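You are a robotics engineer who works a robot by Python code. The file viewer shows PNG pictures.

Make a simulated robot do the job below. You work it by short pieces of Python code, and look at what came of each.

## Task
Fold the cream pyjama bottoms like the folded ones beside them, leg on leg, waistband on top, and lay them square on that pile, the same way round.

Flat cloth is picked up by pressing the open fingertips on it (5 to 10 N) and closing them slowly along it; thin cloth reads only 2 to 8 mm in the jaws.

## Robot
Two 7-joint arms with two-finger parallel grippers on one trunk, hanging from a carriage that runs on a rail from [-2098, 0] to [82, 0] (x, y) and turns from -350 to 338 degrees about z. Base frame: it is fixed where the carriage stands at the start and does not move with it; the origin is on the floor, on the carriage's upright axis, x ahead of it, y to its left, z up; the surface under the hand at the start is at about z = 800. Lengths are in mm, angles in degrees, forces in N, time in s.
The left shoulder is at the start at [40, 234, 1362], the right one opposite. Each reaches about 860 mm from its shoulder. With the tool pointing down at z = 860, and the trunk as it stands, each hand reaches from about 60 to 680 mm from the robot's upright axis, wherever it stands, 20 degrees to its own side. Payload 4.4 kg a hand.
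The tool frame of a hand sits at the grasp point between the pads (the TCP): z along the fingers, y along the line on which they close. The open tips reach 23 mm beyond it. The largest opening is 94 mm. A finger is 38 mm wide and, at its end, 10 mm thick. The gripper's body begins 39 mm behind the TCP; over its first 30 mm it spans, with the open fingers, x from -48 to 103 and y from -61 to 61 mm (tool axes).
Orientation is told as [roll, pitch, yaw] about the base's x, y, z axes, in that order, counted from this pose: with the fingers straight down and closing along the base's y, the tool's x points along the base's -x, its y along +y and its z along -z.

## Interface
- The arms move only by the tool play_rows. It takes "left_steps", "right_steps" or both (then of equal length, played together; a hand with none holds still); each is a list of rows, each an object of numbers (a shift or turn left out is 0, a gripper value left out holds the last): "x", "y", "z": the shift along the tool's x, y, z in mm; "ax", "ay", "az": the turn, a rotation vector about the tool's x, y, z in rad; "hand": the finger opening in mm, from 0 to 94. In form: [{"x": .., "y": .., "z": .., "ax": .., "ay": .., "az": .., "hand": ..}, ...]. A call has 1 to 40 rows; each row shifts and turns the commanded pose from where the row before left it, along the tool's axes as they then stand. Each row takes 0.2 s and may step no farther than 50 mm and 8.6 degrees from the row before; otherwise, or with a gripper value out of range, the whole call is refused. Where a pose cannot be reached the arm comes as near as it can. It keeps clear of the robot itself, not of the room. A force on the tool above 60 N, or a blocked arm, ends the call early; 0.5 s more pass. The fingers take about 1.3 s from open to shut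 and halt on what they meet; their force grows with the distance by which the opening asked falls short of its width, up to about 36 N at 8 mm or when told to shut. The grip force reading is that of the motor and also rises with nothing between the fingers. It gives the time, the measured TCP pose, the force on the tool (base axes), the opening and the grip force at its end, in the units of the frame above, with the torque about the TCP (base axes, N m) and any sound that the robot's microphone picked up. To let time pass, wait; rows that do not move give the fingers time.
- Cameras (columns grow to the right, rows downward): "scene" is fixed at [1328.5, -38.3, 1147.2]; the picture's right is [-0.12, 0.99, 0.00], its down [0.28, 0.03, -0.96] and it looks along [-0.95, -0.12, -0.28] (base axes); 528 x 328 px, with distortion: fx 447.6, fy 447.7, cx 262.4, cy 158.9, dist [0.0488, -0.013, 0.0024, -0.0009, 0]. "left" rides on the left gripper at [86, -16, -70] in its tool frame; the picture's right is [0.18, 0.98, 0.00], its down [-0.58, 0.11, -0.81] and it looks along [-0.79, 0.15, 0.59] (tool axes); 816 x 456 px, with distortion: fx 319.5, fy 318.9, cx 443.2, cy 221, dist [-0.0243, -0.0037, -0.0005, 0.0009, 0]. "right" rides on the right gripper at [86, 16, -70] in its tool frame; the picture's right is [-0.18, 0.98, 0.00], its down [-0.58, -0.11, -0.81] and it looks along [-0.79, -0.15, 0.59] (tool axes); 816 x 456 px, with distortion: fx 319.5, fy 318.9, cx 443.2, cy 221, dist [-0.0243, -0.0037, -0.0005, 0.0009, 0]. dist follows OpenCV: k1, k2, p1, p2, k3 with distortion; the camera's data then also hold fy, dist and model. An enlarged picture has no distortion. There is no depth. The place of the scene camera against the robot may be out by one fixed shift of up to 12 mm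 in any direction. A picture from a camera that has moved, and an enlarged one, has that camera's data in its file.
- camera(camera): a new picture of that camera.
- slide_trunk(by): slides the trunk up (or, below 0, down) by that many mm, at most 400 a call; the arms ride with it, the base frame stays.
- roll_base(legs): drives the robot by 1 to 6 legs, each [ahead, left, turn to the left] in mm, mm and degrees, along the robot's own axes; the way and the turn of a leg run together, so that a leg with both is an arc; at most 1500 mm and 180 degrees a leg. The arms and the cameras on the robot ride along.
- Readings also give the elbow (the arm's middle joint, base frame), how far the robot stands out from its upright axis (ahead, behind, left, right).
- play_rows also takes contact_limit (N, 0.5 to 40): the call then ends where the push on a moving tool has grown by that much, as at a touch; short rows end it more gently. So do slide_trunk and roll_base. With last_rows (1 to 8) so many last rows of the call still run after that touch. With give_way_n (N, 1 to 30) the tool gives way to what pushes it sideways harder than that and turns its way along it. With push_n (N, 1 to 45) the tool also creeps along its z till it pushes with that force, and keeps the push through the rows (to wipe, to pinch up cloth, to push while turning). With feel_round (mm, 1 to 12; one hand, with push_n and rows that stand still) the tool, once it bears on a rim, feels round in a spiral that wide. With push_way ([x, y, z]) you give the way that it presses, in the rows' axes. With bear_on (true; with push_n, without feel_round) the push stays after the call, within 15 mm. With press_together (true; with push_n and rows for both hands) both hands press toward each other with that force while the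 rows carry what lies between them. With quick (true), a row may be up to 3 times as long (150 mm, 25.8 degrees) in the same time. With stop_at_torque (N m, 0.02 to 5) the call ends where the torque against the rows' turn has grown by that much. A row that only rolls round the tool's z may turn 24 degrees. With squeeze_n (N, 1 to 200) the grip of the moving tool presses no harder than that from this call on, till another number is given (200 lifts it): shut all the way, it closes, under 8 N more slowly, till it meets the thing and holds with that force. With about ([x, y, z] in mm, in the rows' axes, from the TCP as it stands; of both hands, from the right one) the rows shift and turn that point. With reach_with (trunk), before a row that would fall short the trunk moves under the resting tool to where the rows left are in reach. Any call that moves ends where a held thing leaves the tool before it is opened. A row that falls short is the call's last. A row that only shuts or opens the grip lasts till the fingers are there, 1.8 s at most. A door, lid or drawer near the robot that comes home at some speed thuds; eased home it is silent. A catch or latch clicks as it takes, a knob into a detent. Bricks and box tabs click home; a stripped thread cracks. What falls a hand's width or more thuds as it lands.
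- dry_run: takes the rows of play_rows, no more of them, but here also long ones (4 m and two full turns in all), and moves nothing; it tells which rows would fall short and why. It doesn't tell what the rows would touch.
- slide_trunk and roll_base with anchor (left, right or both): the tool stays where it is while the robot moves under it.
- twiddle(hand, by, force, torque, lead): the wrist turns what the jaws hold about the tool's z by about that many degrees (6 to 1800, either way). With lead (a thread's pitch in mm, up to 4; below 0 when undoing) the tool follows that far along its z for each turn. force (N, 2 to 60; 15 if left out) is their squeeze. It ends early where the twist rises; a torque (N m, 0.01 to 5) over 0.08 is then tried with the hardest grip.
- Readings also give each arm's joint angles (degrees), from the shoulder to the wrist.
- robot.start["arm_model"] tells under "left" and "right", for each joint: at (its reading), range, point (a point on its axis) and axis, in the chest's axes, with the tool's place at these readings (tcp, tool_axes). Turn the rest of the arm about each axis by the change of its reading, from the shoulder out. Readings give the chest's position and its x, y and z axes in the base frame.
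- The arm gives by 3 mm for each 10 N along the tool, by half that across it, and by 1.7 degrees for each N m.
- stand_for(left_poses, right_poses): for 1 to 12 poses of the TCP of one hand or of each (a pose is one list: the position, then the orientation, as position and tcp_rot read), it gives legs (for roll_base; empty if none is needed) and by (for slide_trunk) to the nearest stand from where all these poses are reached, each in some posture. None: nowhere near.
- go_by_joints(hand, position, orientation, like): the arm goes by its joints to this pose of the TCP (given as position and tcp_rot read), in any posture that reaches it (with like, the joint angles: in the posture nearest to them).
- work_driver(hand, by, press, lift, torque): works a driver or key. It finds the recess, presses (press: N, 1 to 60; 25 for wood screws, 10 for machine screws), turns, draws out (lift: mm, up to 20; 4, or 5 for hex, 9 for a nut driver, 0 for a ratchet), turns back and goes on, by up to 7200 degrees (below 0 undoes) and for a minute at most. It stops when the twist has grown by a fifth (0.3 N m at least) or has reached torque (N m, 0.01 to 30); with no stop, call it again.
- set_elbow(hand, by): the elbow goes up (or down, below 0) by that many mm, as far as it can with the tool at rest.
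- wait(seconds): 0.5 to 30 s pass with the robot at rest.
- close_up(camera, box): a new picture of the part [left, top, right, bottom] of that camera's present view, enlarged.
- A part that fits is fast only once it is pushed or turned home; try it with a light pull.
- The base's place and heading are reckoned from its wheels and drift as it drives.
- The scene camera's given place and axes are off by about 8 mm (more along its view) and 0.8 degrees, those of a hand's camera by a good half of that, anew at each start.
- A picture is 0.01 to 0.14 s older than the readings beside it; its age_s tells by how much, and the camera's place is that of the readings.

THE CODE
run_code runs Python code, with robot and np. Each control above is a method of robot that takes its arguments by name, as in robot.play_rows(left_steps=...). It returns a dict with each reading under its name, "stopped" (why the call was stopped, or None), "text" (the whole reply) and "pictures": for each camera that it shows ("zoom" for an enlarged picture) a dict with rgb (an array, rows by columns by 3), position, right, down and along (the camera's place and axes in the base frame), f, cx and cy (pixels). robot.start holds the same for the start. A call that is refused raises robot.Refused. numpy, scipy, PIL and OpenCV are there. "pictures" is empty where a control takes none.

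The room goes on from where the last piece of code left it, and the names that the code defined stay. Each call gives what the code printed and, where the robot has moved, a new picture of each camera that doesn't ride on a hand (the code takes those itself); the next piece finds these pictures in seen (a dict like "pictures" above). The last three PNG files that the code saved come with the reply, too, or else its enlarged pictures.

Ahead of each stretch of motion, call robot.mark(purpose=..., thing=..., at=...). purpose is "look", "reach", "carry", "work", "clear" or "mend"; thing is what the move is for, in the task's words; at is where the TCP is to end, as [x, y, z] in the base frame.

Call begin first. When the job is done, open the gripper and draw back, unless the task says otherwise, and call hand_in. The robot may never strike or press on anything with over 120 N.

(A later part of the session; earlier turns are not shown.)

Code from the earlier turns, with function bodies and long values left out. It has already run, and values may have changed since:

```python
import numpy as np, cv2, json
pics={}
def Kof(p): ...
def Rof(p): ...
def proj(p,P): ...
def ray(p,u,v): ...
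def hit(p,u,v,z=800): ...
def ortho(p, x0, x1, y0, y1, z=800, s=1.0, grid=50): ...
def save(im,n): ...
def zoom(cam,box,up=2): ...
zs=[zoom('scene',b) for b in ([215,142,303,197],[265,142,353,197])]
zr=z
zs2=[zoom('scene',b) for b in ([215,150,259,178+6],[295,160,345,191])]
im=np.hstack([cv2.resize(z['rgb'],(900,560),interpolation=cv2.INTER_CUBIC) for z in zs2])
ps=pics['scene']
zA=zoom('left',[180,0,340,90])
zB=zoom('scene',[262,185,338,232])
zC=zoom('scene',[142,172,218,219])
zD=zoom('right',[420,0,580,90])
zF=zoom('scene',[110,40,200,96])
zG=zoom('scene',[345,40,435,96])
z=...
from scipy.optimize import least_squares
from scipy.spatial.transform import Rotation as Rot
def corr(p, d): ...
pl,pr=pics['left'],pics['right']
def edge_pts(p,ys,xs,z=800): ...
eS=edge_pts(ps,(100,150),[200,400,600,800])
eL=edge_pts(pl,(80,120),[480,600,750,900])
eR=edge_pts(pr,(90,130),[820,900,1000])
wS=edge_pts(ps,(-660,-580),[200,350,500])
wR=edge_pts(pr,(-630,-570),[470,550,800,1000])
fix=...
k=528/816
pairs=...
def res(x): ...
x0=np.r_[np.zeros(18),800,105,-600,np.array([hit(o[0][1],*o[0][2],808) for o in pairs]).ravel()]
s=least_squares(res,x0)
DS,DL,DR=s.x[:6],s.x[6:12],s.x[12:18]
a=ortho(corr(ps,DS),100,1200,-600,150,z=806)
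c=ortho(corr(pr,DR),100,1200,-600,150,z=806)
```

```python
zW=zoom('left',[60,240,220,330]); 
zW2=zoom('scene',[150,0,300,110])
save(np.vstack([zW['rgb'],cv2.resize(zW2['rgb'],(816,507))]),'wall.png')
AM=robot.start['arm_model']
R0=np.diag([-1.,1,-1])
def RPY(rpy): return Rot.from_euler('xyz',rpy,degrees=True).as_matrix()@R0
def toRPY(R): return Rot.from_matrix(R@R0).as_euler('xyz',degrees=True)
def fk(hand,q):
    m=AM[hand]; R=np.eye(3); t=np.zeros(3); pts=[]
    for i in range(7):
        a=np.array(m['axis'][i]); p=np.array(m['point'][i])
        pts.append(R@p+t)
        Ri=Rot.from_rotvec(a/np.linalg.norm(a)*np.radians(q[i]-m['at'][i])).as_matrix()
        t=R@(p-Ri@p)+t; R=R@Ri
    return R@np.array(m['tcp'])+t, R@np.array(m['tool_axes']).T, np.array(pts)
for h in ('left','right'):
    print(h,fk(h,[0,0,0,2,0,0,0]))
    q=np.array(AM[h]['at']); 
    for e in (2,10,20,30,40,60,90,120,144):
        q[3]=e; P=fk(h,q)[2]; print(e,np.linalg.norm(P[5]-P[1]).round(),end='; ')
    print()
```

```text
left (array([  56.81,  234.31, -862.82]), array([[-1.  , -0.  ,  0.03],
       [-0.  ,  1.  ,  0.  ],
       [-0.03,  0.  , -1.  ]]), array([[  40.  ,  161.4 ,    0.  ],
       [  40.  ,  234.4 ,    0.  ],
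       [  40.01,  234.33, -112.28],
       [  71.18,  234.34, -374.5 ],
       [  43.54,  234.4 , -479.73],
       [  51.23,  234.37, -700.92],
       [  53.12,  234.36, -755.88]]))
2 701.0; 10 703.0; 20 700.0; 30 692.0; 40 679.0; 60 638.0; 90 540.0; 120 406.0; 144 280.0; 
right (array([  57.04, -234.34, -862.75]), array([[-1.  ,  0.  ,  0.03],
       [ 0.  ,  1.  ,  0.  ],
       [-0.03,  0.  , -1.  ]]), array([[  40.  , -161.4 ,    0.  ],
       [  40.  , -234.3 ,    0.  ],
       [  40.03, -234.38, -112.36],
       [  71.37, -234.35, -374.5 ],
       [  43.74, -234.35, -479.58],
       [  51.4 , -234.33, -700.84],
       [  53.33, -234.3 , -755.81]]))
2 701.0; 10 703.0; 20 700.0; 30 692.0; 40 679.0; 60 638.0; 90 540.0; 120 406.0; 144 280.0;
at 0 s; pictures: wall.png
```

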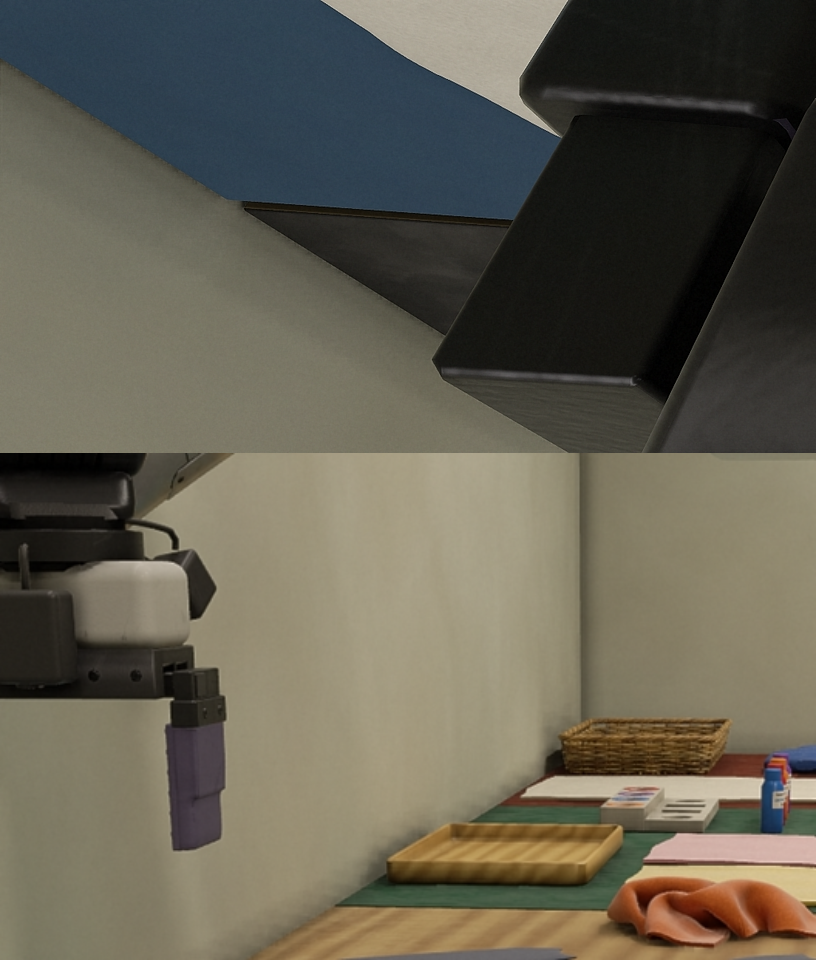

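```python
from scipy.spatial.transform import Slerp
from scipy.interpolate import PchipInterpolator, CubicSpline
S=dict(robot.start)
def upd(r):
    for k,v in r.items():
        if k not in ('pictures','text'): S[k]=v
    return r
def pose(h): return np.array(S[h+'_position'],float), RPY(S[h+'_tcp_rot'])
def show(r=None):
    if r is not None: upd(r); print('stopped:',r.get('stopped'))
    for h in ('left','right'):
        print(h,S[h+'_position'],S[h+'_tcp_rot'],'F',S[h+'_force'],'w',S[h+'_grip_width'],'gf',S[h+'_gripper_force'],'\n    q',S[h+'_joint angles'],'elbow',S[h+'_elbow'])
    print('t',S['time'],'base',S['robot x, y, heading'],'chest',S['chest position'],'out',S['stands out'])
def rows_from(h,poses,hands=None,start=None):
    p,R=start if start is not None else pose(h); out=[]
    for i,(q,Q) in enumerate(poses):
        d=R.T@(np.asarray(q,float)-p); w=Rot.from_matrix(R.T@Q).as_rotvec()
        row=dict(x=float(d[0]),y=float(d[1]),z=float(d[2]),ax=float(w[0]),ay=float(w[1]),az=float(w[2]))
        if hands is not None and hands[i] is not None: row['hand']=float(hands[i])
        out.append(row); p,R=np.asarray(q,float),Q
    return out
def ease(n,a=0.25):
    t=np.linspace(0,1,2001); v=np.minimum(1,np.minimum(t,1-t)/a+0.15); s=np.r_[0,np.cumsum((v[1:]+v[:-1])/2)]; s/=s[-1]
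    return np.interp(np.arange(1,n+1)/n,t,s)
def path(keys,n,ts=None,a=0.25):
    # keys: list of (pos,R) incl. start ; smooth path through them in n rows
    P=np.array([k[0] for k in keys],float); Rs=Rot.from_matrix(np.array([k[1] for k in keys]))
    if ts is None:
        d=np.maximum(np.linalg.norm(np.diff(P,axis=0),axis=1)/50,np.degrees((Rs[:-1].inv()*Rs[1:]).magnitude())/8.6)+1e-6
        ts=np.r_[0,np.cumsum(d)]
    ts=np.array(ts,float); ts/=ts[-1]
    f=PchipInterpolator(ts,P); sl=Slerp(ts,Rs); u=np.clip(ease(n,a),0,1)
    return [(f(x),sl(x).as_matrix()) for x in u]
def chk(rows):
    return max(np.linalg.norm([r['x'],r['y'],r['z']]) for r in rows).round(1), np.degrees(max(np.linalg.norm([r['ax'],r['ay'],r['az']]) for r in rows)).round(1)
def tilt(yaw,ang,dirdeg):
    # fingers lean by ang towards the horizontal direction dirdeg (tips point that way)
    d=np.radians(dirdeg); ax=np.array([np.sin(d),-np.cos(d),0])
    return Rot.from_rotvec(ax*np.radians(ang)).as_matrix()@RPY([0,0,yaw])
print(tilt(0,30,0)[:,2])
for P,R in (([1040,-370,822],tilt(0,45,-15)),([1040,-370,822],tilt(180,50,-15)),([970,-370,822],tilt(0,30,-10)),([940,-370,822],tilt(0,20,-10))):
    r=robot.stand_for(left_poses=[list(P)+list(toRPY(R))],right_poses=[[P[0]-560,-335,822,0,0,0]])
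    print(P,r['text'])
```

```text
[ 0.5   0.   -0.87]
[1040, -370, 822] legs: None
by: None
[1040, -370, 822] legs: None
by: None
[970, -370, 822] legs: None
by: None
[940, -370, 822] legs: None
by: None
at 0 s; pictures: scene
```

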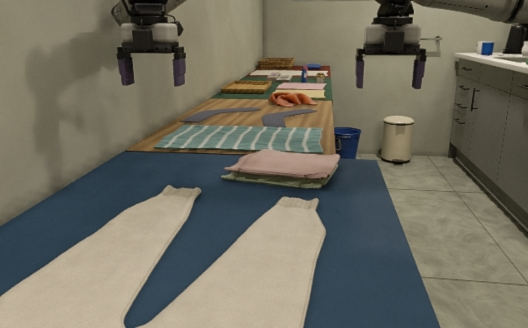

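```python
def sf(l=None,r=None):
    kw={}
    if l: kw['left_poses']=[[float(v) for v in list(P)+list(toRPY(R))] for P,R in l]
    if r: kw['right_poses']=[[float(v) for v in list(P)+list(toRPY(R))] for P,R in r]
    return robot.stand_for(**kw)['text'].replace('\n',' ')
for x in (700,800,850,900,950,1000,1050):
    for y in (-370,-170):
        print(x,y,'L0',sf(l=[([x,y,822],tilt(0,0,0))]),'| L30',sf(l=[([x,y,822],tilt(0,30,-10))]),'| R0',sf(r=[([x,y,822],tilt(0,0,0))]),'| R30',sf(r=[([x,y,822],tilt(0,30,-10))]))
```

```text
700 -370 L0 legs: [[79.3, 0.0, 0.0], [0.0, 0.0, -90.0]] by: -200.0 | L30 legs: [[79.3, 0.0, 0.0], [0.0, 0.0, -60.0]] by: -300.0 | R0 legs: [[79.3, 0.0, 0.0], [0.0, 0.0, 15.0]] by: -300.0 | R30 legs: [[79.3, 0.0, 0.0]] by: -200.0
700 -170 L0 legs: [[79.3, 0.0, 0.0], [0.0, 0.0, -60.0]] by: -100.0 | L30 legs: [[79.3, 0.0, 0.0], [0.0, 0.0, -30.0]] by: -200.0 | R0 legs: [[79.3, 0.0, 0.0], [0.0, 0.0, 15.0]] by: -200.0 | R30 legs: [[79.3, 0.0, 0.0]] by: -200.0
800 -370 L0 legs: [[79.3, 0.0, 0.0], [0.0, 0.0, -90.0]] by: -300.0 | L30 legs: [[79.3, 0.0, 0.0], [0.0, 0.0, -90.0]] by: -200.0 | R0 legs: [[79.3, 0.0, 0.0], [0.0, 0.0, 30.0]] by: -300.0 | R30 legs: [[79.3, 0.0, 0.0], [0.0, 0.0, 15.0]] by: -300.0
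800 -170 L0 legs: [[79.3, 0.0, 0.0], [0.0, 0.0, -60.0]] by: -300.0 | L30 legs: [[0.0, 0.0, -60.0]] by: -300.0 | R0 legs: [[79.3, 0.0, 0.0], [0.0, 0.0, 30.0]] by: -300.0 | R30 legs: [[79.3, 0.0, 0.0], [0.0, 0.0, 15.0]] by: -300.0
850 -370 L0 legs: [[79.3, 0.0, 0.0], [0.0, 0.0, -90.0]] by: -300.0 | L30 legs: [[79.3, 0.0, 0.0], [0.0, 0.0, -90.0]] by: -300.0 | R0 legs: [[79.3, 0.0, 0.0], [0.0, 0.0, 60.0]] by: -300.0 | R30 legs: [[79.3, 0.0, 0.0], [0.0, 0.0, 30.0]] by: -300.0
850 -170 L0 legs: [[79.3, 0.0, 0.0], [0.0, 0.0, -90.0]] by: -300.0 | L30 legs: [[79.3, 0.0, 0.0], [0.0, 0.0, -60.0]] by: -200.0 | R0 legs: [[79.3, 0.0, 0.0], [0.0, 0.0, 60.0]] by: -300.0 | R30 legs: [[79.3, 0.0, 0.0], [0.0, 0.0, 30.0]] by: -300.0
900 -370 L0 legs: None by: None | L30 legs: [[79.3, 0.0, 0.0], [0.0, 0.0, -90.0]] by: -300.0 | R0 legs: None by: None | R30 legs: [[79.3, 0.0, 0.0], [0.0, 0.0, 60.0]] by: -300.0
900 -170 L0 legs: [[79.3, 0.0, 0.0], [0.0, 0.0, -90.0]] by: -300.0 | L30 legs: [[79.3, 0.0, 0.0], [0.0, 0.0, -60.0]] by: -300.0 | R0 legs: [[79.3, 0.0, 0.0], [0.0, 0.0, 60.0]] by: -300.0 | R30 legs: [[79.3, 0.0, 0.0], [0.0, 0.0, 60.0]] by: -200.0
950 -370 L0 legs: None by: None | L30 legs: [[79.3, 0.0, 0.0], [0.0, 0.0, -90.0]] by: -300.0 | R0 legs: None by: None | R30 legs: [[79.3, 0.0, 0.0], [0.0, 0.0, 60.0]] by: -300.0
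950 -170 L0 legs: [[79.3, 0.0, 0.0], [0.0, 0.0, -90.0]] by: -300.0 | L30 legs: [[79.3, 0.0, 0.0], [0.0, 0.0, -90.0]] by: -300.0 | R0 legs: [[79.3, 0.0, 0.0], [0.0, 0.0, 60.0]] by: -300.0 | R30 legs: [[79.3, 0.0, 0.0], [0.0, 0.0, 60.0]] by: -300.0
1000 -370 L0 legs: None by: None | L30 legs: None by: None | R0 legs: None by: None | R30 legs: None by: None
1000 -170 L0 legs: None by: None | L30 legs: [[79.3, 0.0, 0.0], [0.0, 0.0, -90.0]] by: -300.0 | R0 legs: None by: None | R30 legs: [[79.3, 0.0, 0.0], [0.0, 0.0, 60.0]] by: -300.0
1050 -370 L0 legs: None by: None | L30 legs: None by: None | R0 legs: None by: None | R30 legs: None by: None
1050 -170 L0 legs: None by: None | L30 legs: None by: None | R0 legs: None by: None | R30 legs: None by: None
at 0 s; pictures: scene
```

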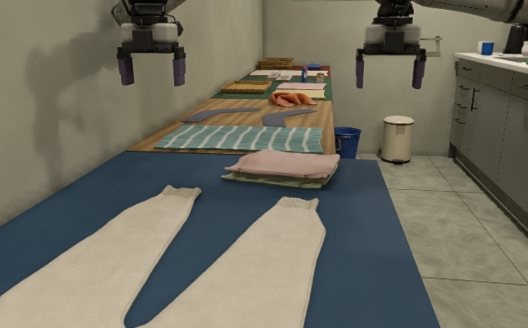

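```python
Rl=tilt(-55,38,-55); Pl=np.array([165,45,932.])
pp=path([pose('left'),(Pl,Rl)],11)
rows=rows_from('left',pp); print(chk(rows))
print(robot.dry_run(left_steps=rows)['text'])
def campose(h,P,R):
    sg=-1 if h=='left' else 1
    p=dict(pics[h]); P0=np.array(robot.start[h+'_position']); 
    p['position']=np.asarray(P)+R@R0.T@(np.asarray(pics[h]['position'])-P0)
    for k in ('right','down','along'): p[k]=R@R0.T@np.asarray(pics[h][k])
    return p
cp=campose('left',Pl,Rl); print(cp['position'])
pile=np.array([[385,-268,805],[420,-45,805],[245,-10,805],[215,-220,805],[385,-268,845],[420,-45,845],[245,-10,845],[215,-220,845]])
print(proj(cp,pile))
```

```text
(np.float64(33.4), np.float64(7.3))
every row is in reach
[ 87.87 127.26 933.24]
[[416.05 126.97]
 [566.43 111.85]
 [495.78  21.49]
 [319.74  78.68]
 [413.06 152.92]
 [562.19 147.78]
 [488.71  82.49]
 [315.45 116.07]]
at 0 s; pictures: scene
```

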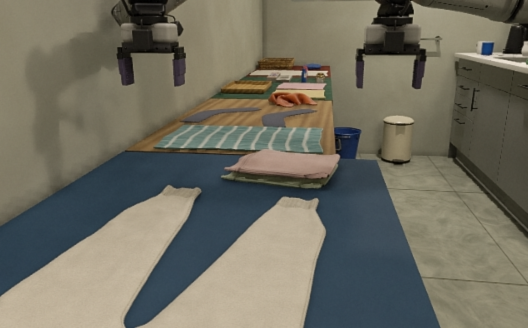

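```python
robot.mark(purpose='look',thing='pile of folded pyjama bottoms',at=Pl.tolist())
r=robot.play_rows(left_steps=rows); show(r)
L1=robot.camera(camera='left')['pictures']['left']; save(L1['rgb'],'L1.png')
L1z=zoom('left',[290,0,600,173]); save(cv2.resize(L1z['rgb'],None,fx=2,fy=2,interpolation=cv2.INTER_CUBIC),'L1z.png')
```

```text
stopped: None
left [164.7, 44.6, 932.2] [0.0, -38.2, -55.2] F [1.2, 1.1, 2.4] w 93.9 gf 0.0 
    q [30.6, 38.1, -109.8, 135.3, -14.0, -67.6, 57.5] elbow [190.0, 442.0, 1086.0]
right [473.4, -375.0, 1049.2] [0.0, 0.0, 0.0] F [-0.9, 0.3, -0.7] w 93.9 gf 0.0 
    q [29.1, 51.3, -30.3, 104.5, 58.5, -102.1, 30.7] elbow [183.0, -517.0, 1159.0]
t 2.9 base [-4.6, -0.3, 0.1] chest [0.1, -0.0, 1361.1] out [530.0, 90.0, 520.0, 600.0]
at 3 s; pictures: scene, L1.png, L1z.png
```

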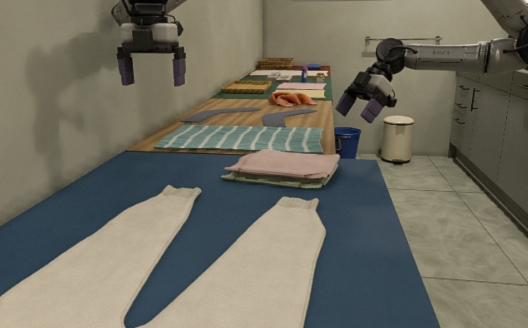

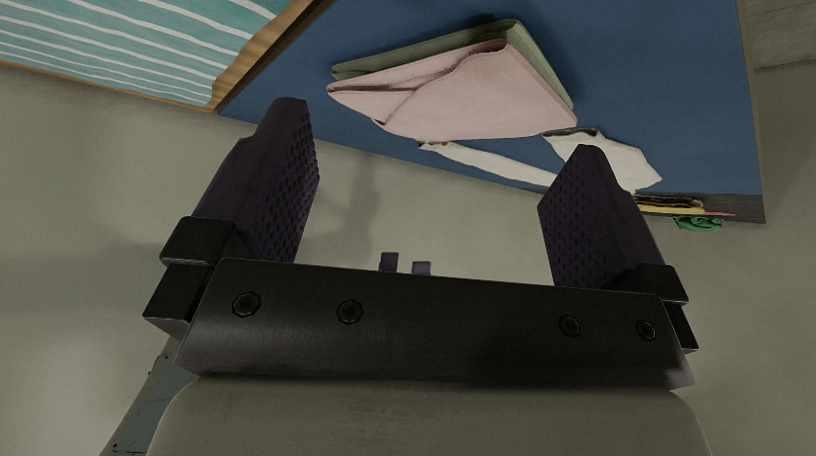

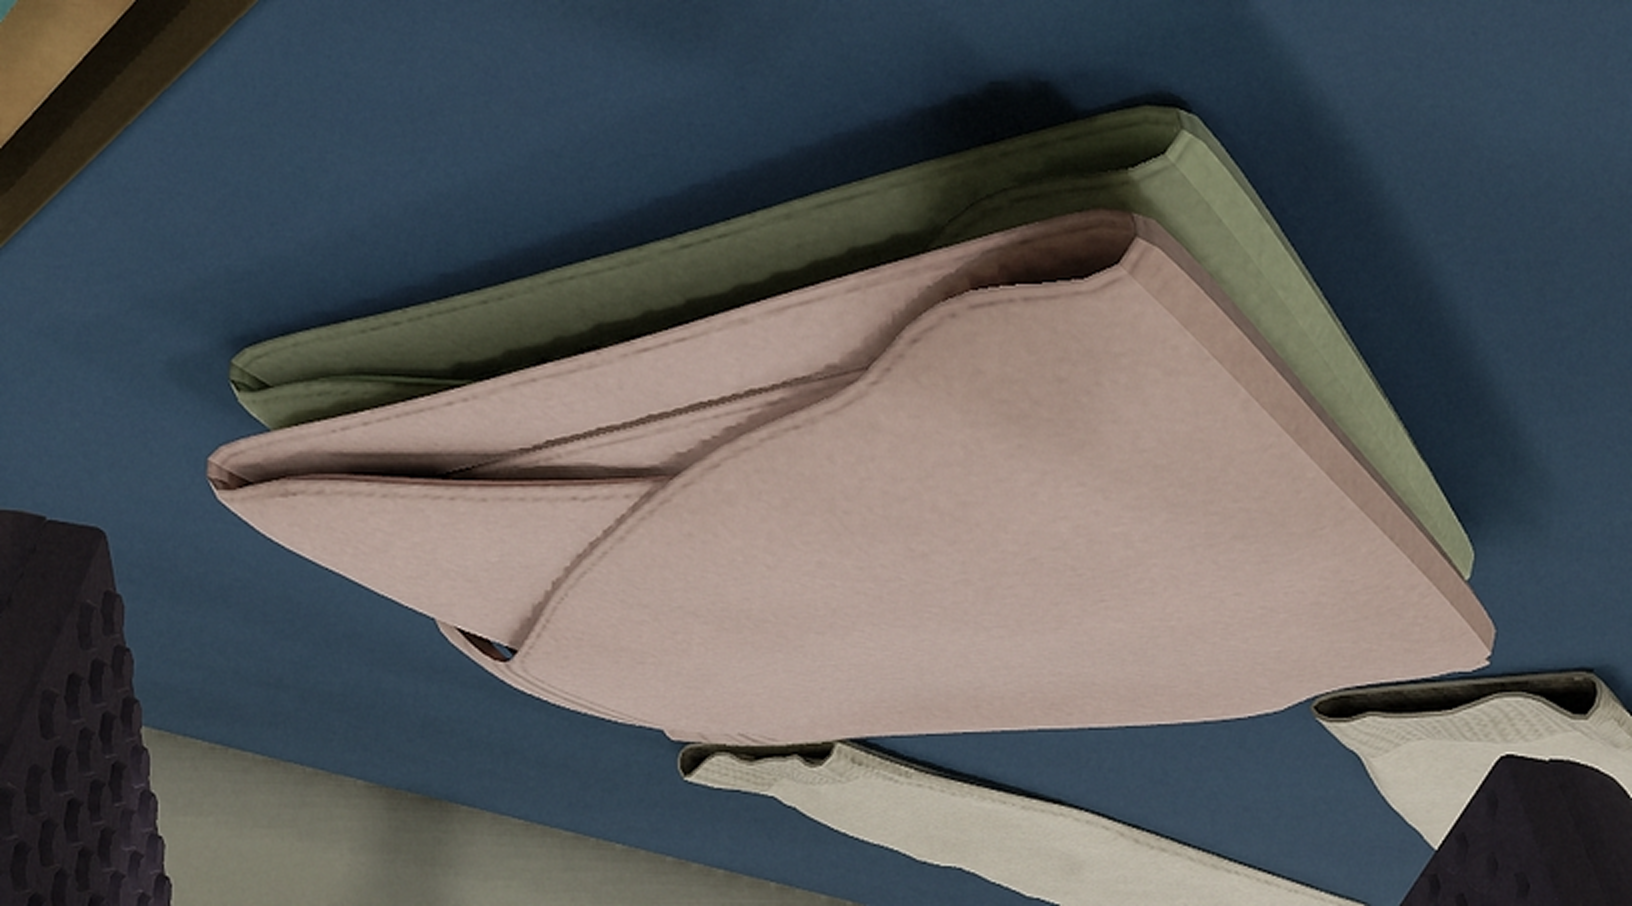

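```python
za=zoom('left',[320,50,456,126]); zb=zoom('left',[440,5,576,81])
save(np.vstack([cv2.resize(za['rgb'][::-1,::-1],None,fx=1.7,fy=1.7),cv2.resize(zb['rgb'][::-1,::-1],None,fx=1.7,fy=1.7)]),'L1zz.png')
def tri(obs):
    A=np.zeros((3,3)); b=np.zeros(3); rs=[]
    for p,u in obs:
        d=ray(p,*u); M=np.eye(3)-np.outer(d,d); A+=M; b+=M@p['position']; rs.append((M,p['position']))
    X=np.linalg.solve(A,b); return X,[round(float(np.linalg.norm(M@(X-o))),1) for M,o in rs]
cz=corr(L1z,DL); s0=corr(zs[0],DS); s1=corr(zs[1],DS)
print('pink fold outer',tri([(cz,(1132/2,250/2)),(s1,((1738-950)/1.8,138/1.8))]))
print('green fold outer',tri([(cz,(1183/2,140/2)),(s1,((1730-950)/1.8,245/1.8))]))
print('pink fold inner',tri([(cz,(1490/2,660/2)),(s1,((1640-950)/1.8,350/1.8))]))
print('green fold inner',tri([(cz,(1468/2,577/2)),(s1,((1580-950)/1.8,456/1.8))]))
print('pink waist seam corner',tri([(cz,(668/2,735/2)),(s0,(112/1.8,274/1.8))]))
print('pink waist outer corner',tri([(cz,(440/2,625/2)),(s0,(262/1.8,180/1.8))]))
for nm,u,zz in (('green 2nd fold outer',(232,368),806),('pink 2nd fold outer',(208,468),828),('green fold bottom',(1178,110),803),('pink fold bottom',(1135,215),825)):
    print(nm,[hit(cz,u[0]/2,u[1]/2,zz+d) for d in (-4,0,4)])
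a=ortho(corr(L1,DL),150,550,-330,50,z=806,s=2); b=ortho(corr(L1,DL),150,550,-330,50,z=838,s=2)
save(np.hstack([a,b]),'o3.png')
```

```text
pink fold outer (array([241.42,  -0.05, 827.13]), [1.5, 1.5])
green fold outer (array([253.7 ,  -2.47, 805.99]), [0.1, 0.1])
pink fold inner (array([400.13, -24.74, 828.65]), [0.1, 0.1])
green fold inner (array([408.05, -35.72, 808.22]), [0.2, 0.2])
pink waist seam corner (array([ 376.71, -258.11,  828.57]), [0.1, 0.1])
pink waist outer corner (array([ 290.44, -241.89,  823.93]), [0.2, 0.2])
green 2nd fold outer [array([ 214.17, -195.52,  802.  ]), array([ 210.29, -185.7 ,  806.  ]), array([ 206.4 , -175.87,  810.  ])]
pink 2nd fold outer [array([ 209.76, -190.79,  824.  ]), array([ 205.25, -179.16,  828.  ]), array([ 200.74, -167.53,  832.  ])]
green fold bottom [array([257.25,  -6.69, 799.  ]), array([252.16,  -2.72, 803.  ]), array([247.08,   1.24, 807.  ])]
pink fold bottom [array([243.15,  -0.27, 821.  ]), array([237.57,   4.24, 825.  ]), array([231.99,   8.76, 829.  ])]
at 3 s; pictures: L1zz.png, o3.png
```

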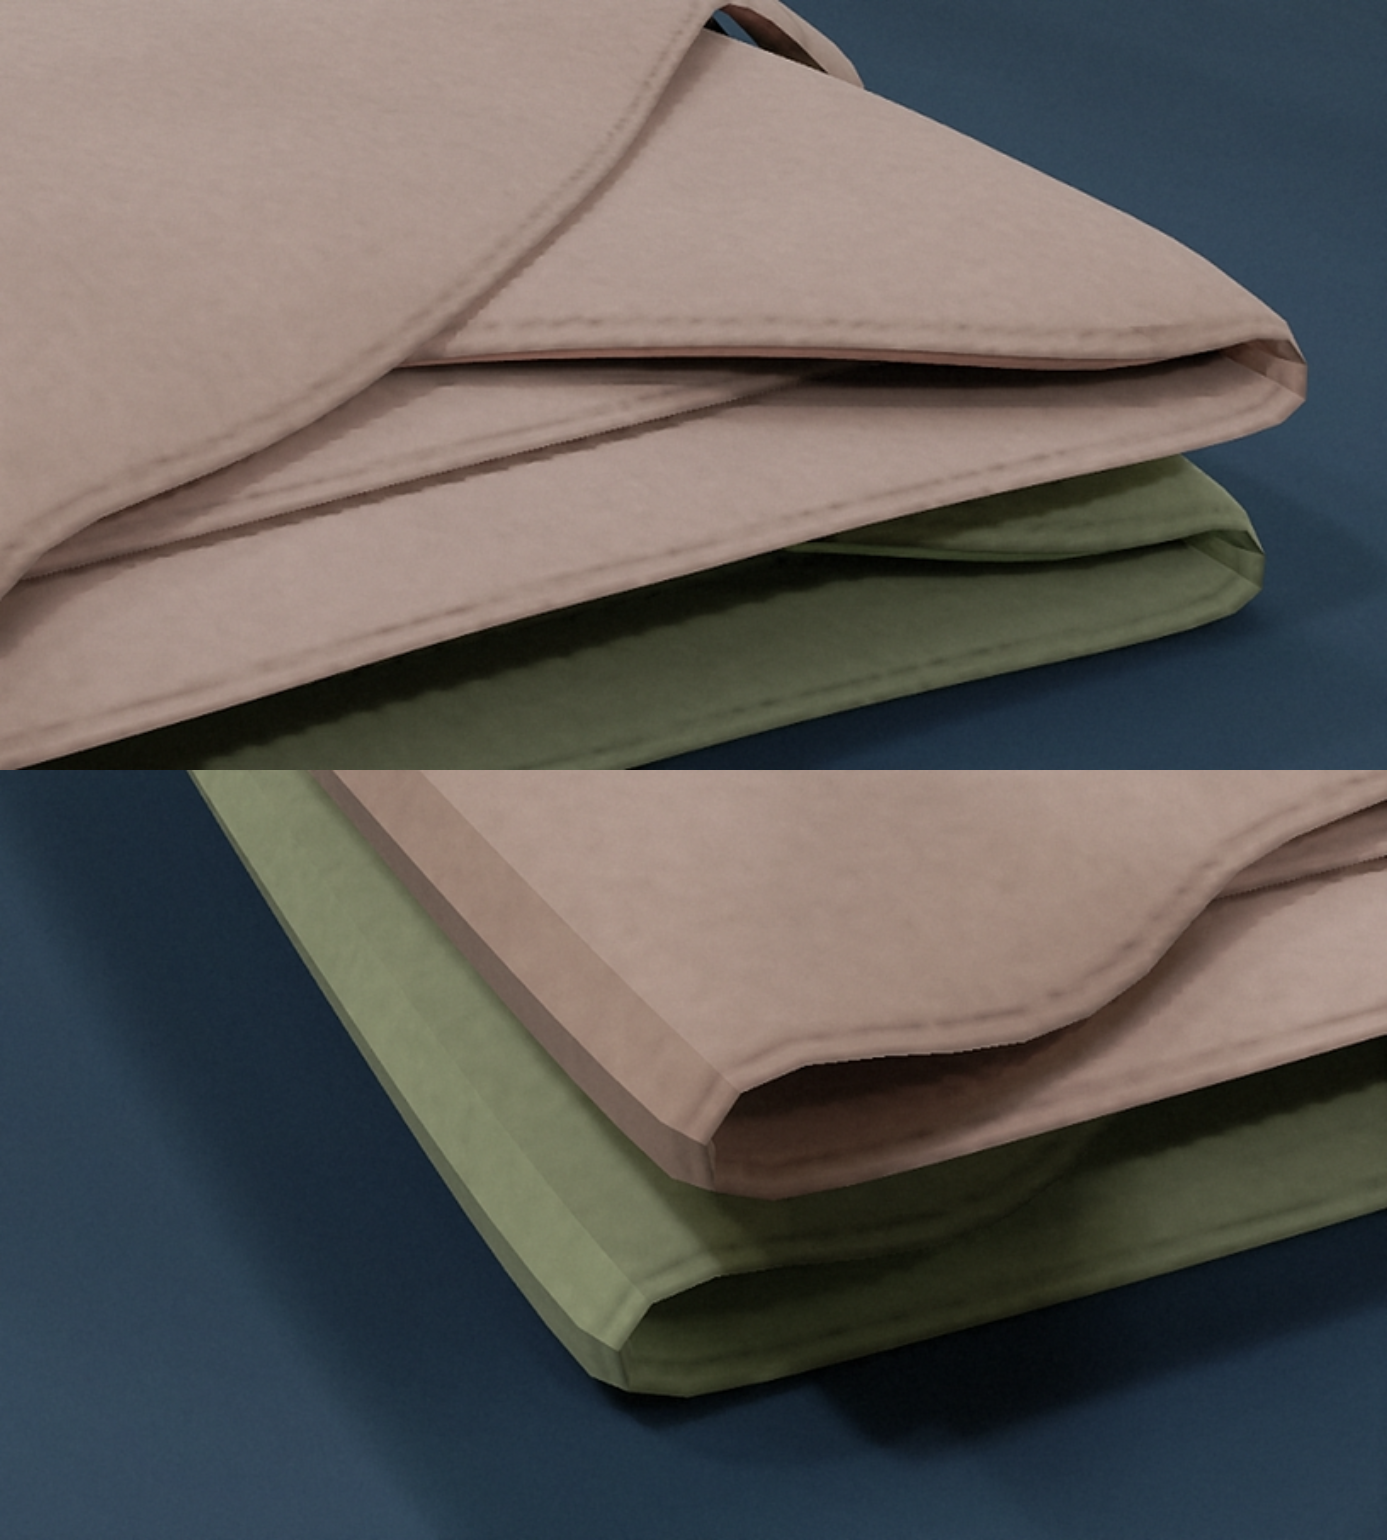

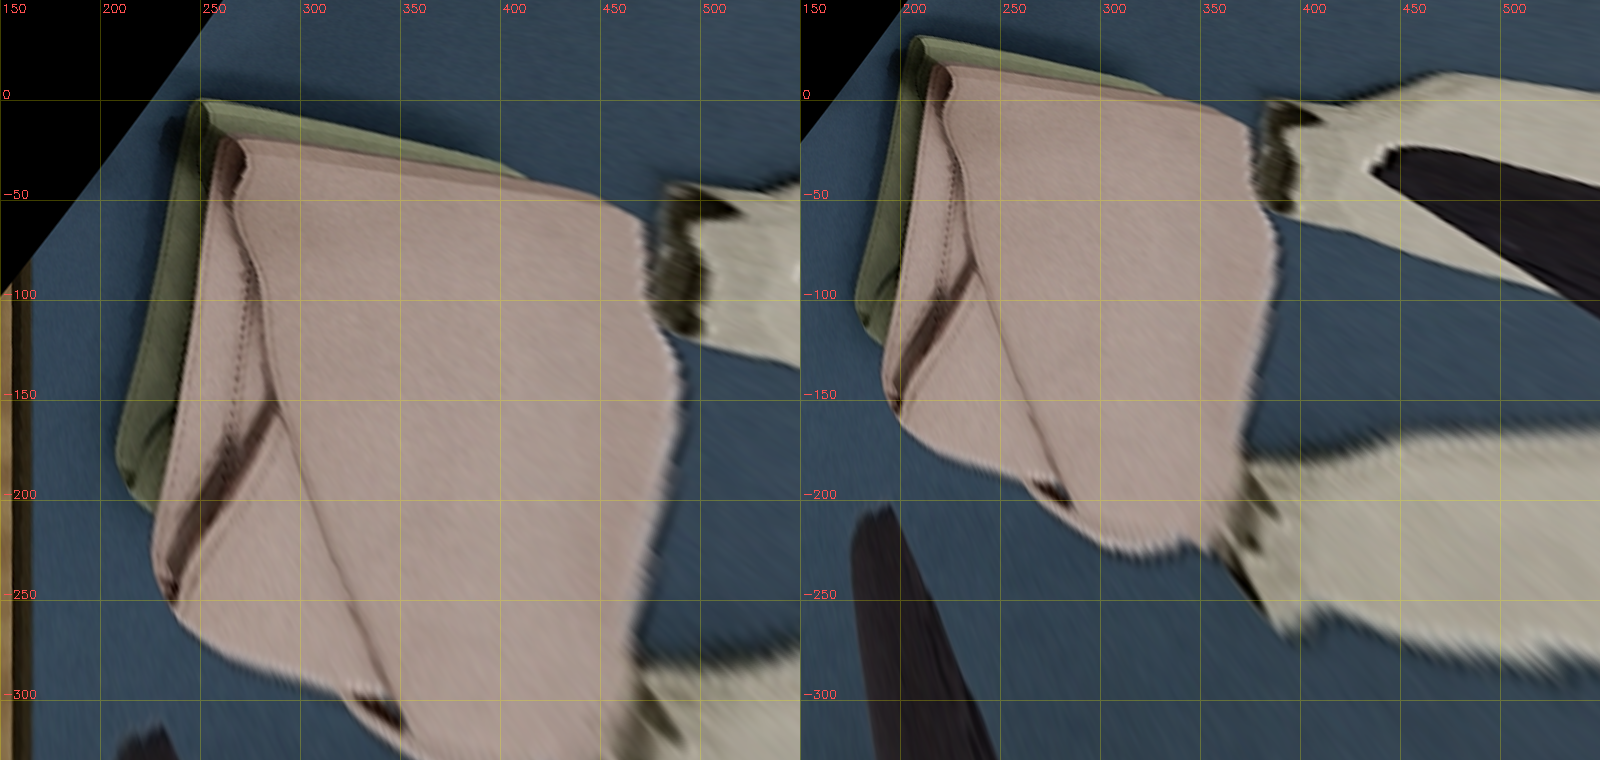

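```python
def chestT(base=None,cz=None):
    if base is None:
        return np.array(S['chest position'],float), np.array(S['chest axes'],float).T
    return np.array([base[0],0,cz],float), Rot.from_euler('z',base[1],degrees=True).as_matrix()
def jac(h,q):
    p,R,pts=fk(h,q); J=np.zeros((6,7))
    for i in range(7):
        q2=np.array(q,float); q2[i]+=0.01; p2,R2,_=fk(h,q2)
        J[:3,i]=(p2-p)/0.01; J[3:,i]=np.degrees(Rot.from_matrix(R2@R.T).as_rotvec())/0.01
    return p,R,J
def sim(h,poses,q=None,T=None,pull=0.0,q0=None):
    c,C=T if T is not None else chestT(); q=np.array(S[h+'_joint angles'] if q is None else q,float); out=[]
    lo,hi=np.array(AM[h]['range']).T
    for P,R in poses:
        Pc=C.T@(np.asarray(P)-c); Rc=C.T@R
        for it in range(12):
            p,Q,J=jac(h,q); e=np.r_[Pc-p,np.degrees(Rot.from_matrix(Rc@Q.T).as_rotvec())]
            if it>0 and np.abs(e).max()<0.05: break
            Ji=J.T@np.linalg.inv(J@J.T+1e-3*np.eye(6)); dq=Ji@e
            if it==0 and pull: dq+=(np.eye(7)-Ji@J)@(q0-q)*pull
            dq*=min(1,8/np.abs(dq).max()); q=np.clip(q+dq,lo,hi)
        p,Q,pts=fk(h,q); out.append((q.copy(),C@pts[3]+c,np.linalg.norm(p-Pc)))
    return out
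T0=(np.array([0,0,1361.5]),np.eye(3))
o=sim('left',pp,q=robot.start['left_joint angles'],T=T0); print(o[-1]); print(S['left_joint angles'],S['left_elbow'])
d=robot.dry_run(left_steps=[dict(x=1)]); print(d.keys())
```

```text
(array([  31.01,   37.93, -110.14,  135.23,  -13.83,  -67.88,   57.86]), array([ 192.24,  441.44, 1087.31]), np.float64(0.00018193867895546545))
[30.6, 38.1, -109.8, 135.3, -14.0, -67.6, 57.5] [190.0, 442.0, 1086.0]
dict_keys(['stopped', 'text', 'every row is in reach', 'pictures'])
at 3 s; pictures: scene
```

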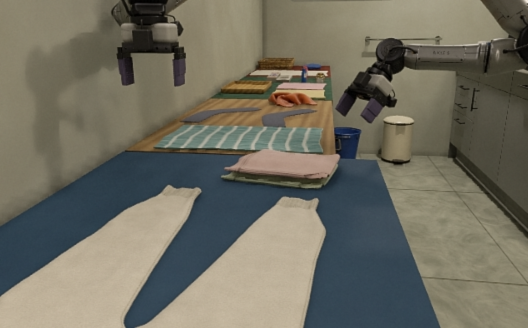

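```python
def rz(a): return Rot.from_euler('z',a,degrees=True).as_matrix()
gA=np.array([521,-88,823.]); gB=np.array([489,-350,823.])
RA=RPY([0,0,-97]); RB=RPY([0,0,-5])
ppL=path([pose('left'),([400,-50,915],tilt(-85,10,-85)),(gA+[0,0,50],RA)],12)
ppR=path([pose('right'),(gB+[0,0,50],RB)],12)
C=np.array([916,412,0.])
def dragpath(g,R,lift,short,ang=-14.4,n=10):
    out=[]
    for u in ease(n):
        Q=rz(ang*u); l=min(1,u/0.55); l=l*(2-l)
        p=C+Q@(g-C)+[0,0,lift*l]+Q@np.array([0.993,-0.115,0])*short*l*l
        out.append((p,Q@R))
    return out
dL=dragpath(gA,RA,45,10); dR=dragpath(gB,RB,110,28)
for h,a,g,R,dd in (('left',ppL,gA,RA,dL),('right',ppR,gB,RB,dR)):
    o=sim(h,a+[(g,R)]+dd)
    for (P,_),(q,e,err) in list(zip(a+[(g,R)]+dd,o))[::2]: print(h,np.round(P),q.round(),e.round(),round(err,1))
rl=rows_from('left',ppL+[(gA,RA)]); rr=rows_from('right',ppR+[(gB,RB)])
print(chk(rl),chk(rr)); print(robot.dry_run(left_steps=rl,right_steps=rr)['text'])
```

```text
left [176.  39. 932.] [  33.   37. -109.  135.  -10.  -68.   56.] [ 205.  435. 1089.] 0.0
left [235.  13. 930.] [  45.   31. -108.  129.   11.  -66.   47.] [ 270.  400. 1114.] 0.0
left [308. -16. 925.] [  57.   23. -108.  116.   35.  -62.   33.] [ 333.  352. 1157.] 0.0
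left [381. -43. 917.] [  65.   14. -109.   99.   57.  -59.   13.] [ 372.  295. 1195.] 0.0
left [453. -68. 902.] [  67.    4. -109.   78.   71.  -60.   -9.] [ 382.  234. 1205.] 0.0
left [510. -85. 878.] [  65.   -5. -109.   55.   78.  -62.  -29.] [ 371.  170. 1194.] 0.0
left [521. -88. 823.] [  57.  -14. -109.   32.   80.  -58.  -43.] [ 335.  116. 1160.] 0.1
left [506. -75. 842.] [  61.   -7. -111.   49.   77.  -60.  -35.] [ 358.  162. 1175.] 0.0
left [483. -50. 864.] [  65.    1. -112.   65.   74.  -60.  -29.] [ 375.  209. 1193.] 0.0
left [458. -23. 868.] [  67.    6. -114.   76.   71.  -60.  -26.] [ 380.  244. 1201.] 0.0
left [432.   6. 868.] [  68.   11. -117.   84.   68.  -59.  -24.] [ 380.  276. 1206.] 0.0
left [418.  22. 868.] [  68.   13. -118.   89.   66.  -59.  -24.] [ 379.  293. 1209.] 0.0
right [ 474. -374. 1044.] [  29.   51.  -31.  104.   58. -102.   31.] [ 183. -515. 1157.] 0.0
right [ 476. -370. 1015.] [ 27.  49. -32. 102.  56. -99.  31.] [ 182. -508. 1146.] 0.0
right [ 480. -365.  979.] [ 26.  47. -33.  98.  53. -95.  30.] [ 181. -497. 1132.] 0.0
right [ 483. -360.  943.] [ 25.  45. -35.  93.  50. -91.  30.] [ 181. -485. 1119.] 0.0
right [ 486. -355.  907.] [ 24.  42. -36.  88.  47. -87.  29.] [ 183. -471. 1106.] 0.0
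right [ 488. -351.  879.] [ 24.  40. -37.  84.  46. -84.  28.] [ 185. -459. 1097.] 0.0
right [ 489. -350.  823.] [ 24.  36. -39.  74.  43. -77.  25.] [ 189. -436. 1081.] 0.0
right [ 469. -336.  870.] [ 21.  40. -37.  88.  44. -84.  33.] [ 171. -458. 1089.] 0.0
right [ 441. -311.  922.] [ 19.  42. -35. 101.  45. -92.  44.] [ 157. -472. 1095.] 0.0
right [ 403. -282.  933.] [ 14.  42. -35. 111.  43. -95.  53.] [ 137. -473. 1087.] 0.0
right [ 361. -249.  933.] [ 10.  41. -36. 118.  39. -98.  62.] [ 117. -465. 1075.] 0.0
right [ 339. -230.  933.] [  8.  39. -37. 121.  36. -99.  67.] [ 106. -458. 1066.] 0.0
(np.float64(50.0), np.float64(6.3)) (np.float64(50.0), np.float64(0.5))
every row is in reach
at 3 s; pictures: scene
```

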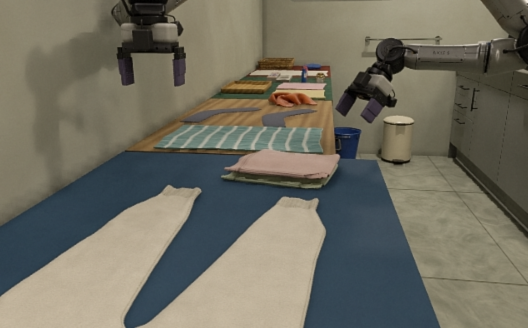

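```python
for nm,sh,T in (('fwd',np.array([82,0,0]),chestT((82,0),1361)),('down',np.array([0,0,-70]),chestT((0,0),1291))):
    pl_,Rl_=pose('left'); pr_,Rr_=pose('right')
    aL=path([(pl_+sh,Rl_),([400,-50,915],tilt(-85,10,-85)),(gA+[0,0,50],RA)],12); aR=path([(pr_+sh,Rr_),(gB+[0,0,50],RB)],12)
    for h,a,g,R,dd in (('left',aL,gA,RA,dL),('right',aR,gB,RB,dR)):
        o=sim(h,a+[(g,R)]+dd,T=T)
        print(nm,h,'min elbow y',min(e[1] for q,e,_ in o).round(),'at grasp',o[12][0].round(),'end',o[-1][0].round(),o[-1][1].round(),[int(e[1]) for q,e,_ in o])
```

```text
fwd left min elbow y 177.0 at grasp [  58.   -4. -111.   61.   67.  -61.  -20.] end [  64.   15. -119.  102.   55.  -64.  -10.] [ 448.  307. 1189.] [434, 418, 395, 371, 347, 323, 298, 274, 251, 225, 205, 195, 176, 185, 202, 220, 236, 251, 264, 278, 291, 302, 306]
fwd right min elbow y -517.0 at grasp [ 12.  43. -37.  91.  42. -76.  33.] end [ -3.  44. -37. 132.  31. -98.  72.] [ 130. -480. 1077.] [-516, -516, -515, -514, -512, -510, -507, -504, -501, -497, -494, -493, -475, -482, -493, -501, -504, -504, -501, -497, -490, -483, -480]
down left min elbow y 166.0 at grasp [  65.   -6. -105.   53.   76.  -66.  -32.] end [  72.   17. -111.   98.   67.  -67.  -22.] [ 385.  318. 1166.] [435, 421, 400, 379, 358, 335, 310, 283, 255, 224, 199, 185, 165, 176, 195, 217, 235, 252, 269, 285, 300, 312, 317]
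down right min elbow y -516.0 at grasp [ 24.  40. -37.  86.  46. -86.  29.] end [  13.   41.  -35.  130.   44. -109.   72.] [ 131. -467. 1011.] [-515, -513, -509, -506, -502, -498, -494, -490, -485, -481, -478, -476, -462, -469, -478, -484, -487, -487, -485, -481, -476, -470, -467]
at 3 s; pictures: none, as the robot has not moved
```

```python
sh=np.array([84,0,0])
aL=path([pose('left'),([330,-45,922],tilt(-82,12,-82)),(gA-sh+[0,0,67],RA)],10)
aR=path([pose('right'),(gB-sh+[0,0,67],RB)],10)
print([int(e[1]) for q,e,_ in sim('right',aR)])
hl=np.linspace(94,50,11)[1:]; hr=np.linspace(94,46,11)[1:]
rl=rows_from('left',aL,hl); rr=rows_from('right',aR,hr); print(chk(rl),chk(rr))
robot.mark(purpose='reach',thing='cuffs of the cream pyjama bottoms',at=gA.tolist())
r=robot.play_rows(left_steps=rl,right_steps=rr); show(r)
r=robot.roll_base(legs=[[84,0,0]]); show(r)
def cams(tag):
    out={}
    for c,D in (('left',DL),('right',DR),('scene',DS)):
        p=robot.camera(camera=c)['pictures'][c]; out[c]=corr(p,D); out[c+'_raw']=p
    save(np.hstack([out['left']['rgb'][::-1,::-1],out['right']['rgb'][::-1,::-1]]),f'{tag}_h.png')
    return out
c2=cams('c2')
save(np.hstack([ortho(c2['left'],420,680,-200,20,z=808,s=3,grid=20),ortho(c2['right'],420,680,-460,-240,z=808,s=3,grid=20)]),'o4.png')
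```

```text
[-516, -516, -515, -514, -512, -510, -507, -504, -501, -499]
(np.float64(41.0), np.float64(7.1)) (np.float64(21.4), np.float64(0.6))
stopped: None
left [437.5, -86.8, 889.1] [-0.3, 0.0, -96.9] F [0.4, -0.9, 1.7] w 50.4 gf 0.1 
    q [64.8, -0.6, -109.3, 73.8, 69.3, -66.4, -13.9] elbow [374.0, 201.0, 1192.0]
right [404.7, -350.1, 890.0] [-0.2, 0.1, -4.7] F [0.1, 0.1, -1.4] w 45.6 gf 0.1 
    q [11.9, 47.8, -34.6, 101.7, 45.8, -84.3, 36.5] elbow [120.0, -500.0, 1107.0]
t 5.3 base [-4.6, -0.3, 0.1] chest [-0.0, -0.0, 1361.1] out [490.0, 90.0, 300.0, 580.0]
stopped: None
left [518.7, -86.4, 889.8] [0.0, 0.0, -96.8] F [0.3, 0.2, 1.2] w 50.4 gf 0.1 
    q [64.8, -0.5, -109.2, 73.9, 69.1, -66.3, -13.7] elbow [454.0, 201.9, 1192.0]
right [485.8, -350.1, 890.6] [-0.2, 0.0, -4.7] F [-0.3, -2.5, -1.6] w 45.6 gf 0.1 
    q [11.9, 47.8, -34.6, 101.7, 45.8, -84.3, 36.5] elbow [199.0, -500.0, 1107.0]
t 6.6 base [81.7, -1.1, -0.1] chest [80.3, -0.1, 1361.1] out [490.0, 90.0, 300.0, 580.0]
at 7 s; pictures: scene, c2_h.png, o4.png
```

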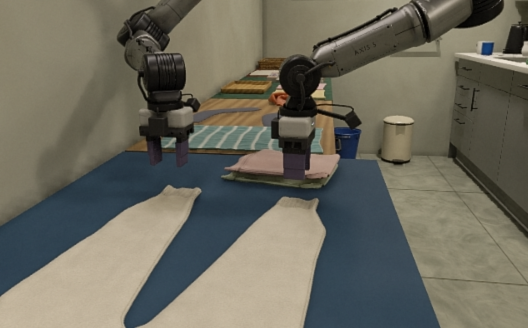

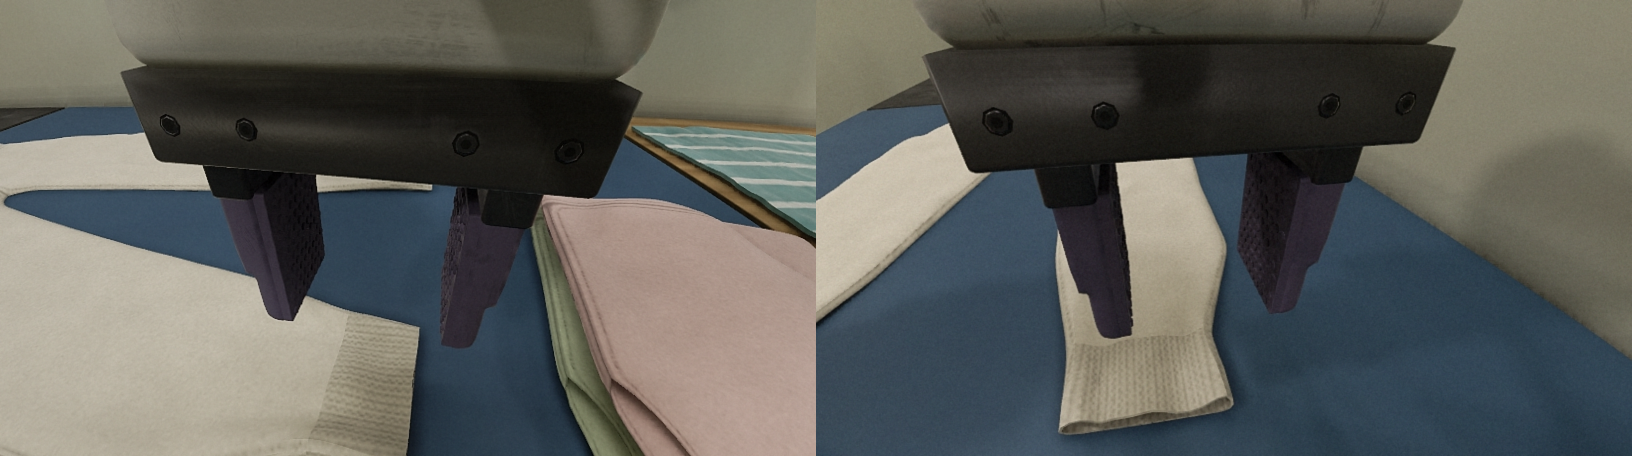

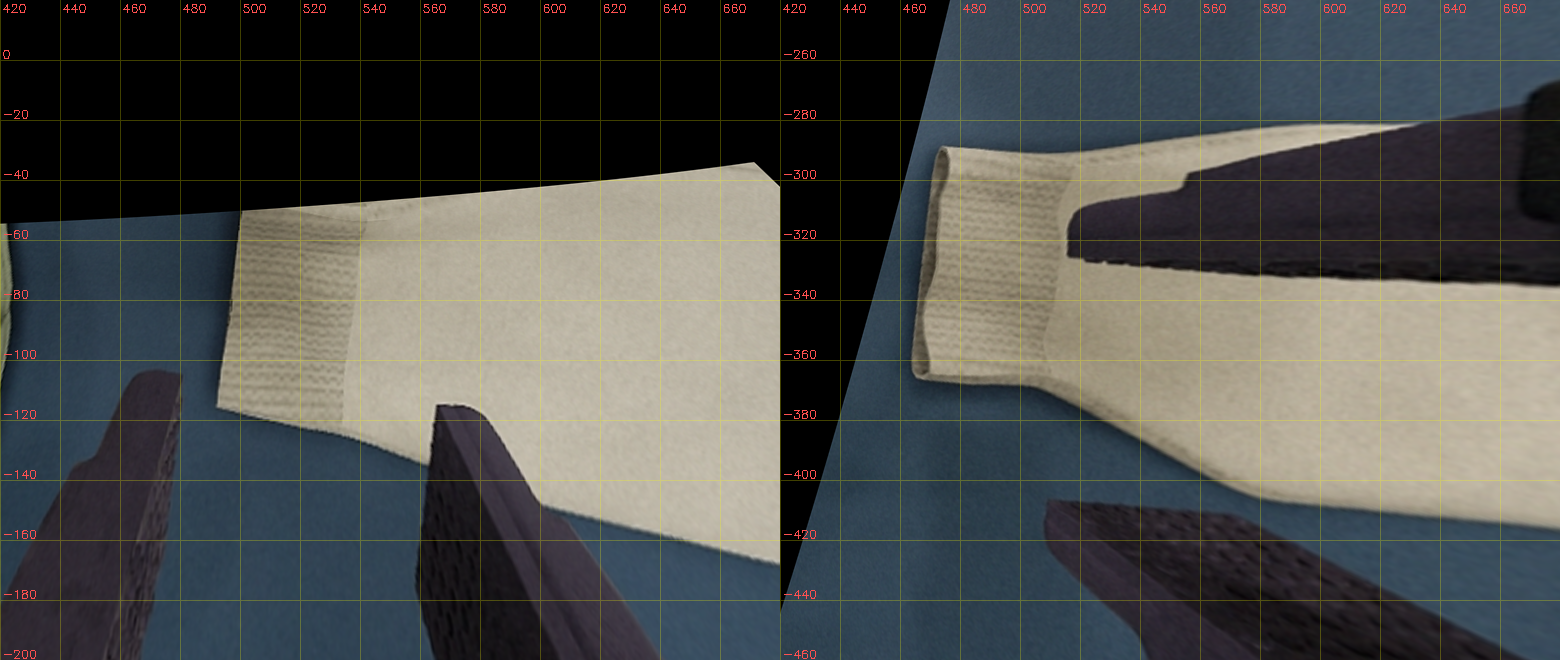

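```python
gA=np.array([518.5,-85,830.]); gB=np.array([488,-348,830.])
rl=rows_from('left',path([pose('left'),(gA,RA)],4)); rr=rows_from('right',path([pose('right'),(gB,RB)],4))
r=robot.play_rows(left_steps=rl,right_steps=rr); show(r)
r=robot.play_rows(left_steps=[{'z':0}]*5,right_steps=[{'z':0}]*5,push_n=7); print(r['text']); upd(r)
c3=cams('c3')
```

```text
stopped: None
left [516.7, -84.9, 829.9] [-0.2, 0.0, -96.8] F [0.2, 0.1, 2.0] w 50.4 gf 0.1 
    q [58.5, -3.2, -110.4, 63.2, 67.2, -61.6, -18.8] elbow [431.0, 184.0, 1157.0]
right [485.9, -348.2, 829.5] [-0.2, 0.1, -4.7] F [-1.2, -0.4, 0.0] w 45.6 gf 0.0 
    q [11.6, 43.2, -37.0, 91.9, 42.1, -77.5, 33.0] elbow [201.0, -477.0, 1086.0]
t 7.8 base [81.7, -1.1, -0.1] chest [79.4, -0.1, 1361.1] out [490.0, 90.0, 300.0, 560.0]
time: 9.0
left_position: [517.4, -85.5, 825.7]
left_tcp_rot: [0.0, -0.1, -96.7]
left_force: [0.5, 0.6, 2.9]
left_mean force: [0.82, 0.28, 2.25]
left_moment: [0.06, -0.15, -0.06]
left_grip_width: 50.3
left_gripper_force: 0.1
left_joint angles: [58.0, -3.6, -110.4, 62.1, 67.0, -61.2, -19.2]
left_elbow: [429.0, 182.0, 1155.0]
right_position: [486.7, -348.0, 825.3]
right_tcp_rot: [0.3, 0.1, -5.1]
right_force: [-3.1, -1.4, 7.6]
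right_mean force: [-1.97, -1.09, 4.1]
right_moment: [0.49, -0.19, 0.28]
right_grip_width: 45.6
right_gripper_force: 0.0
right_joint angles: [11.5, 42.7, -36.9, 90.9, 42.3, -76.7, 32.7]
right_elbow: [201.0, -475.0, 1084.0]
left joints allow a turn about the tool's z of: [150.0, -220.0]
right joints allow a turn about the tool's z of: [200.0, -220.0]
trunk travel left (down, up): [-498.0, 272.0]
robot x, y, heading: [81.7, -1.1, -0.1]
stands out: [490.0, 90.0, 300.0, 560.0]
chest position: [79.5, -0.3, 1361.2]
chest axes: [[1.0, 0.0, 0.0001], [0.0, 1.0, -0.0003], [-0.0001, 0.0003, 1.0]]
at 9 s; pictures: scene, c3_h.png
```

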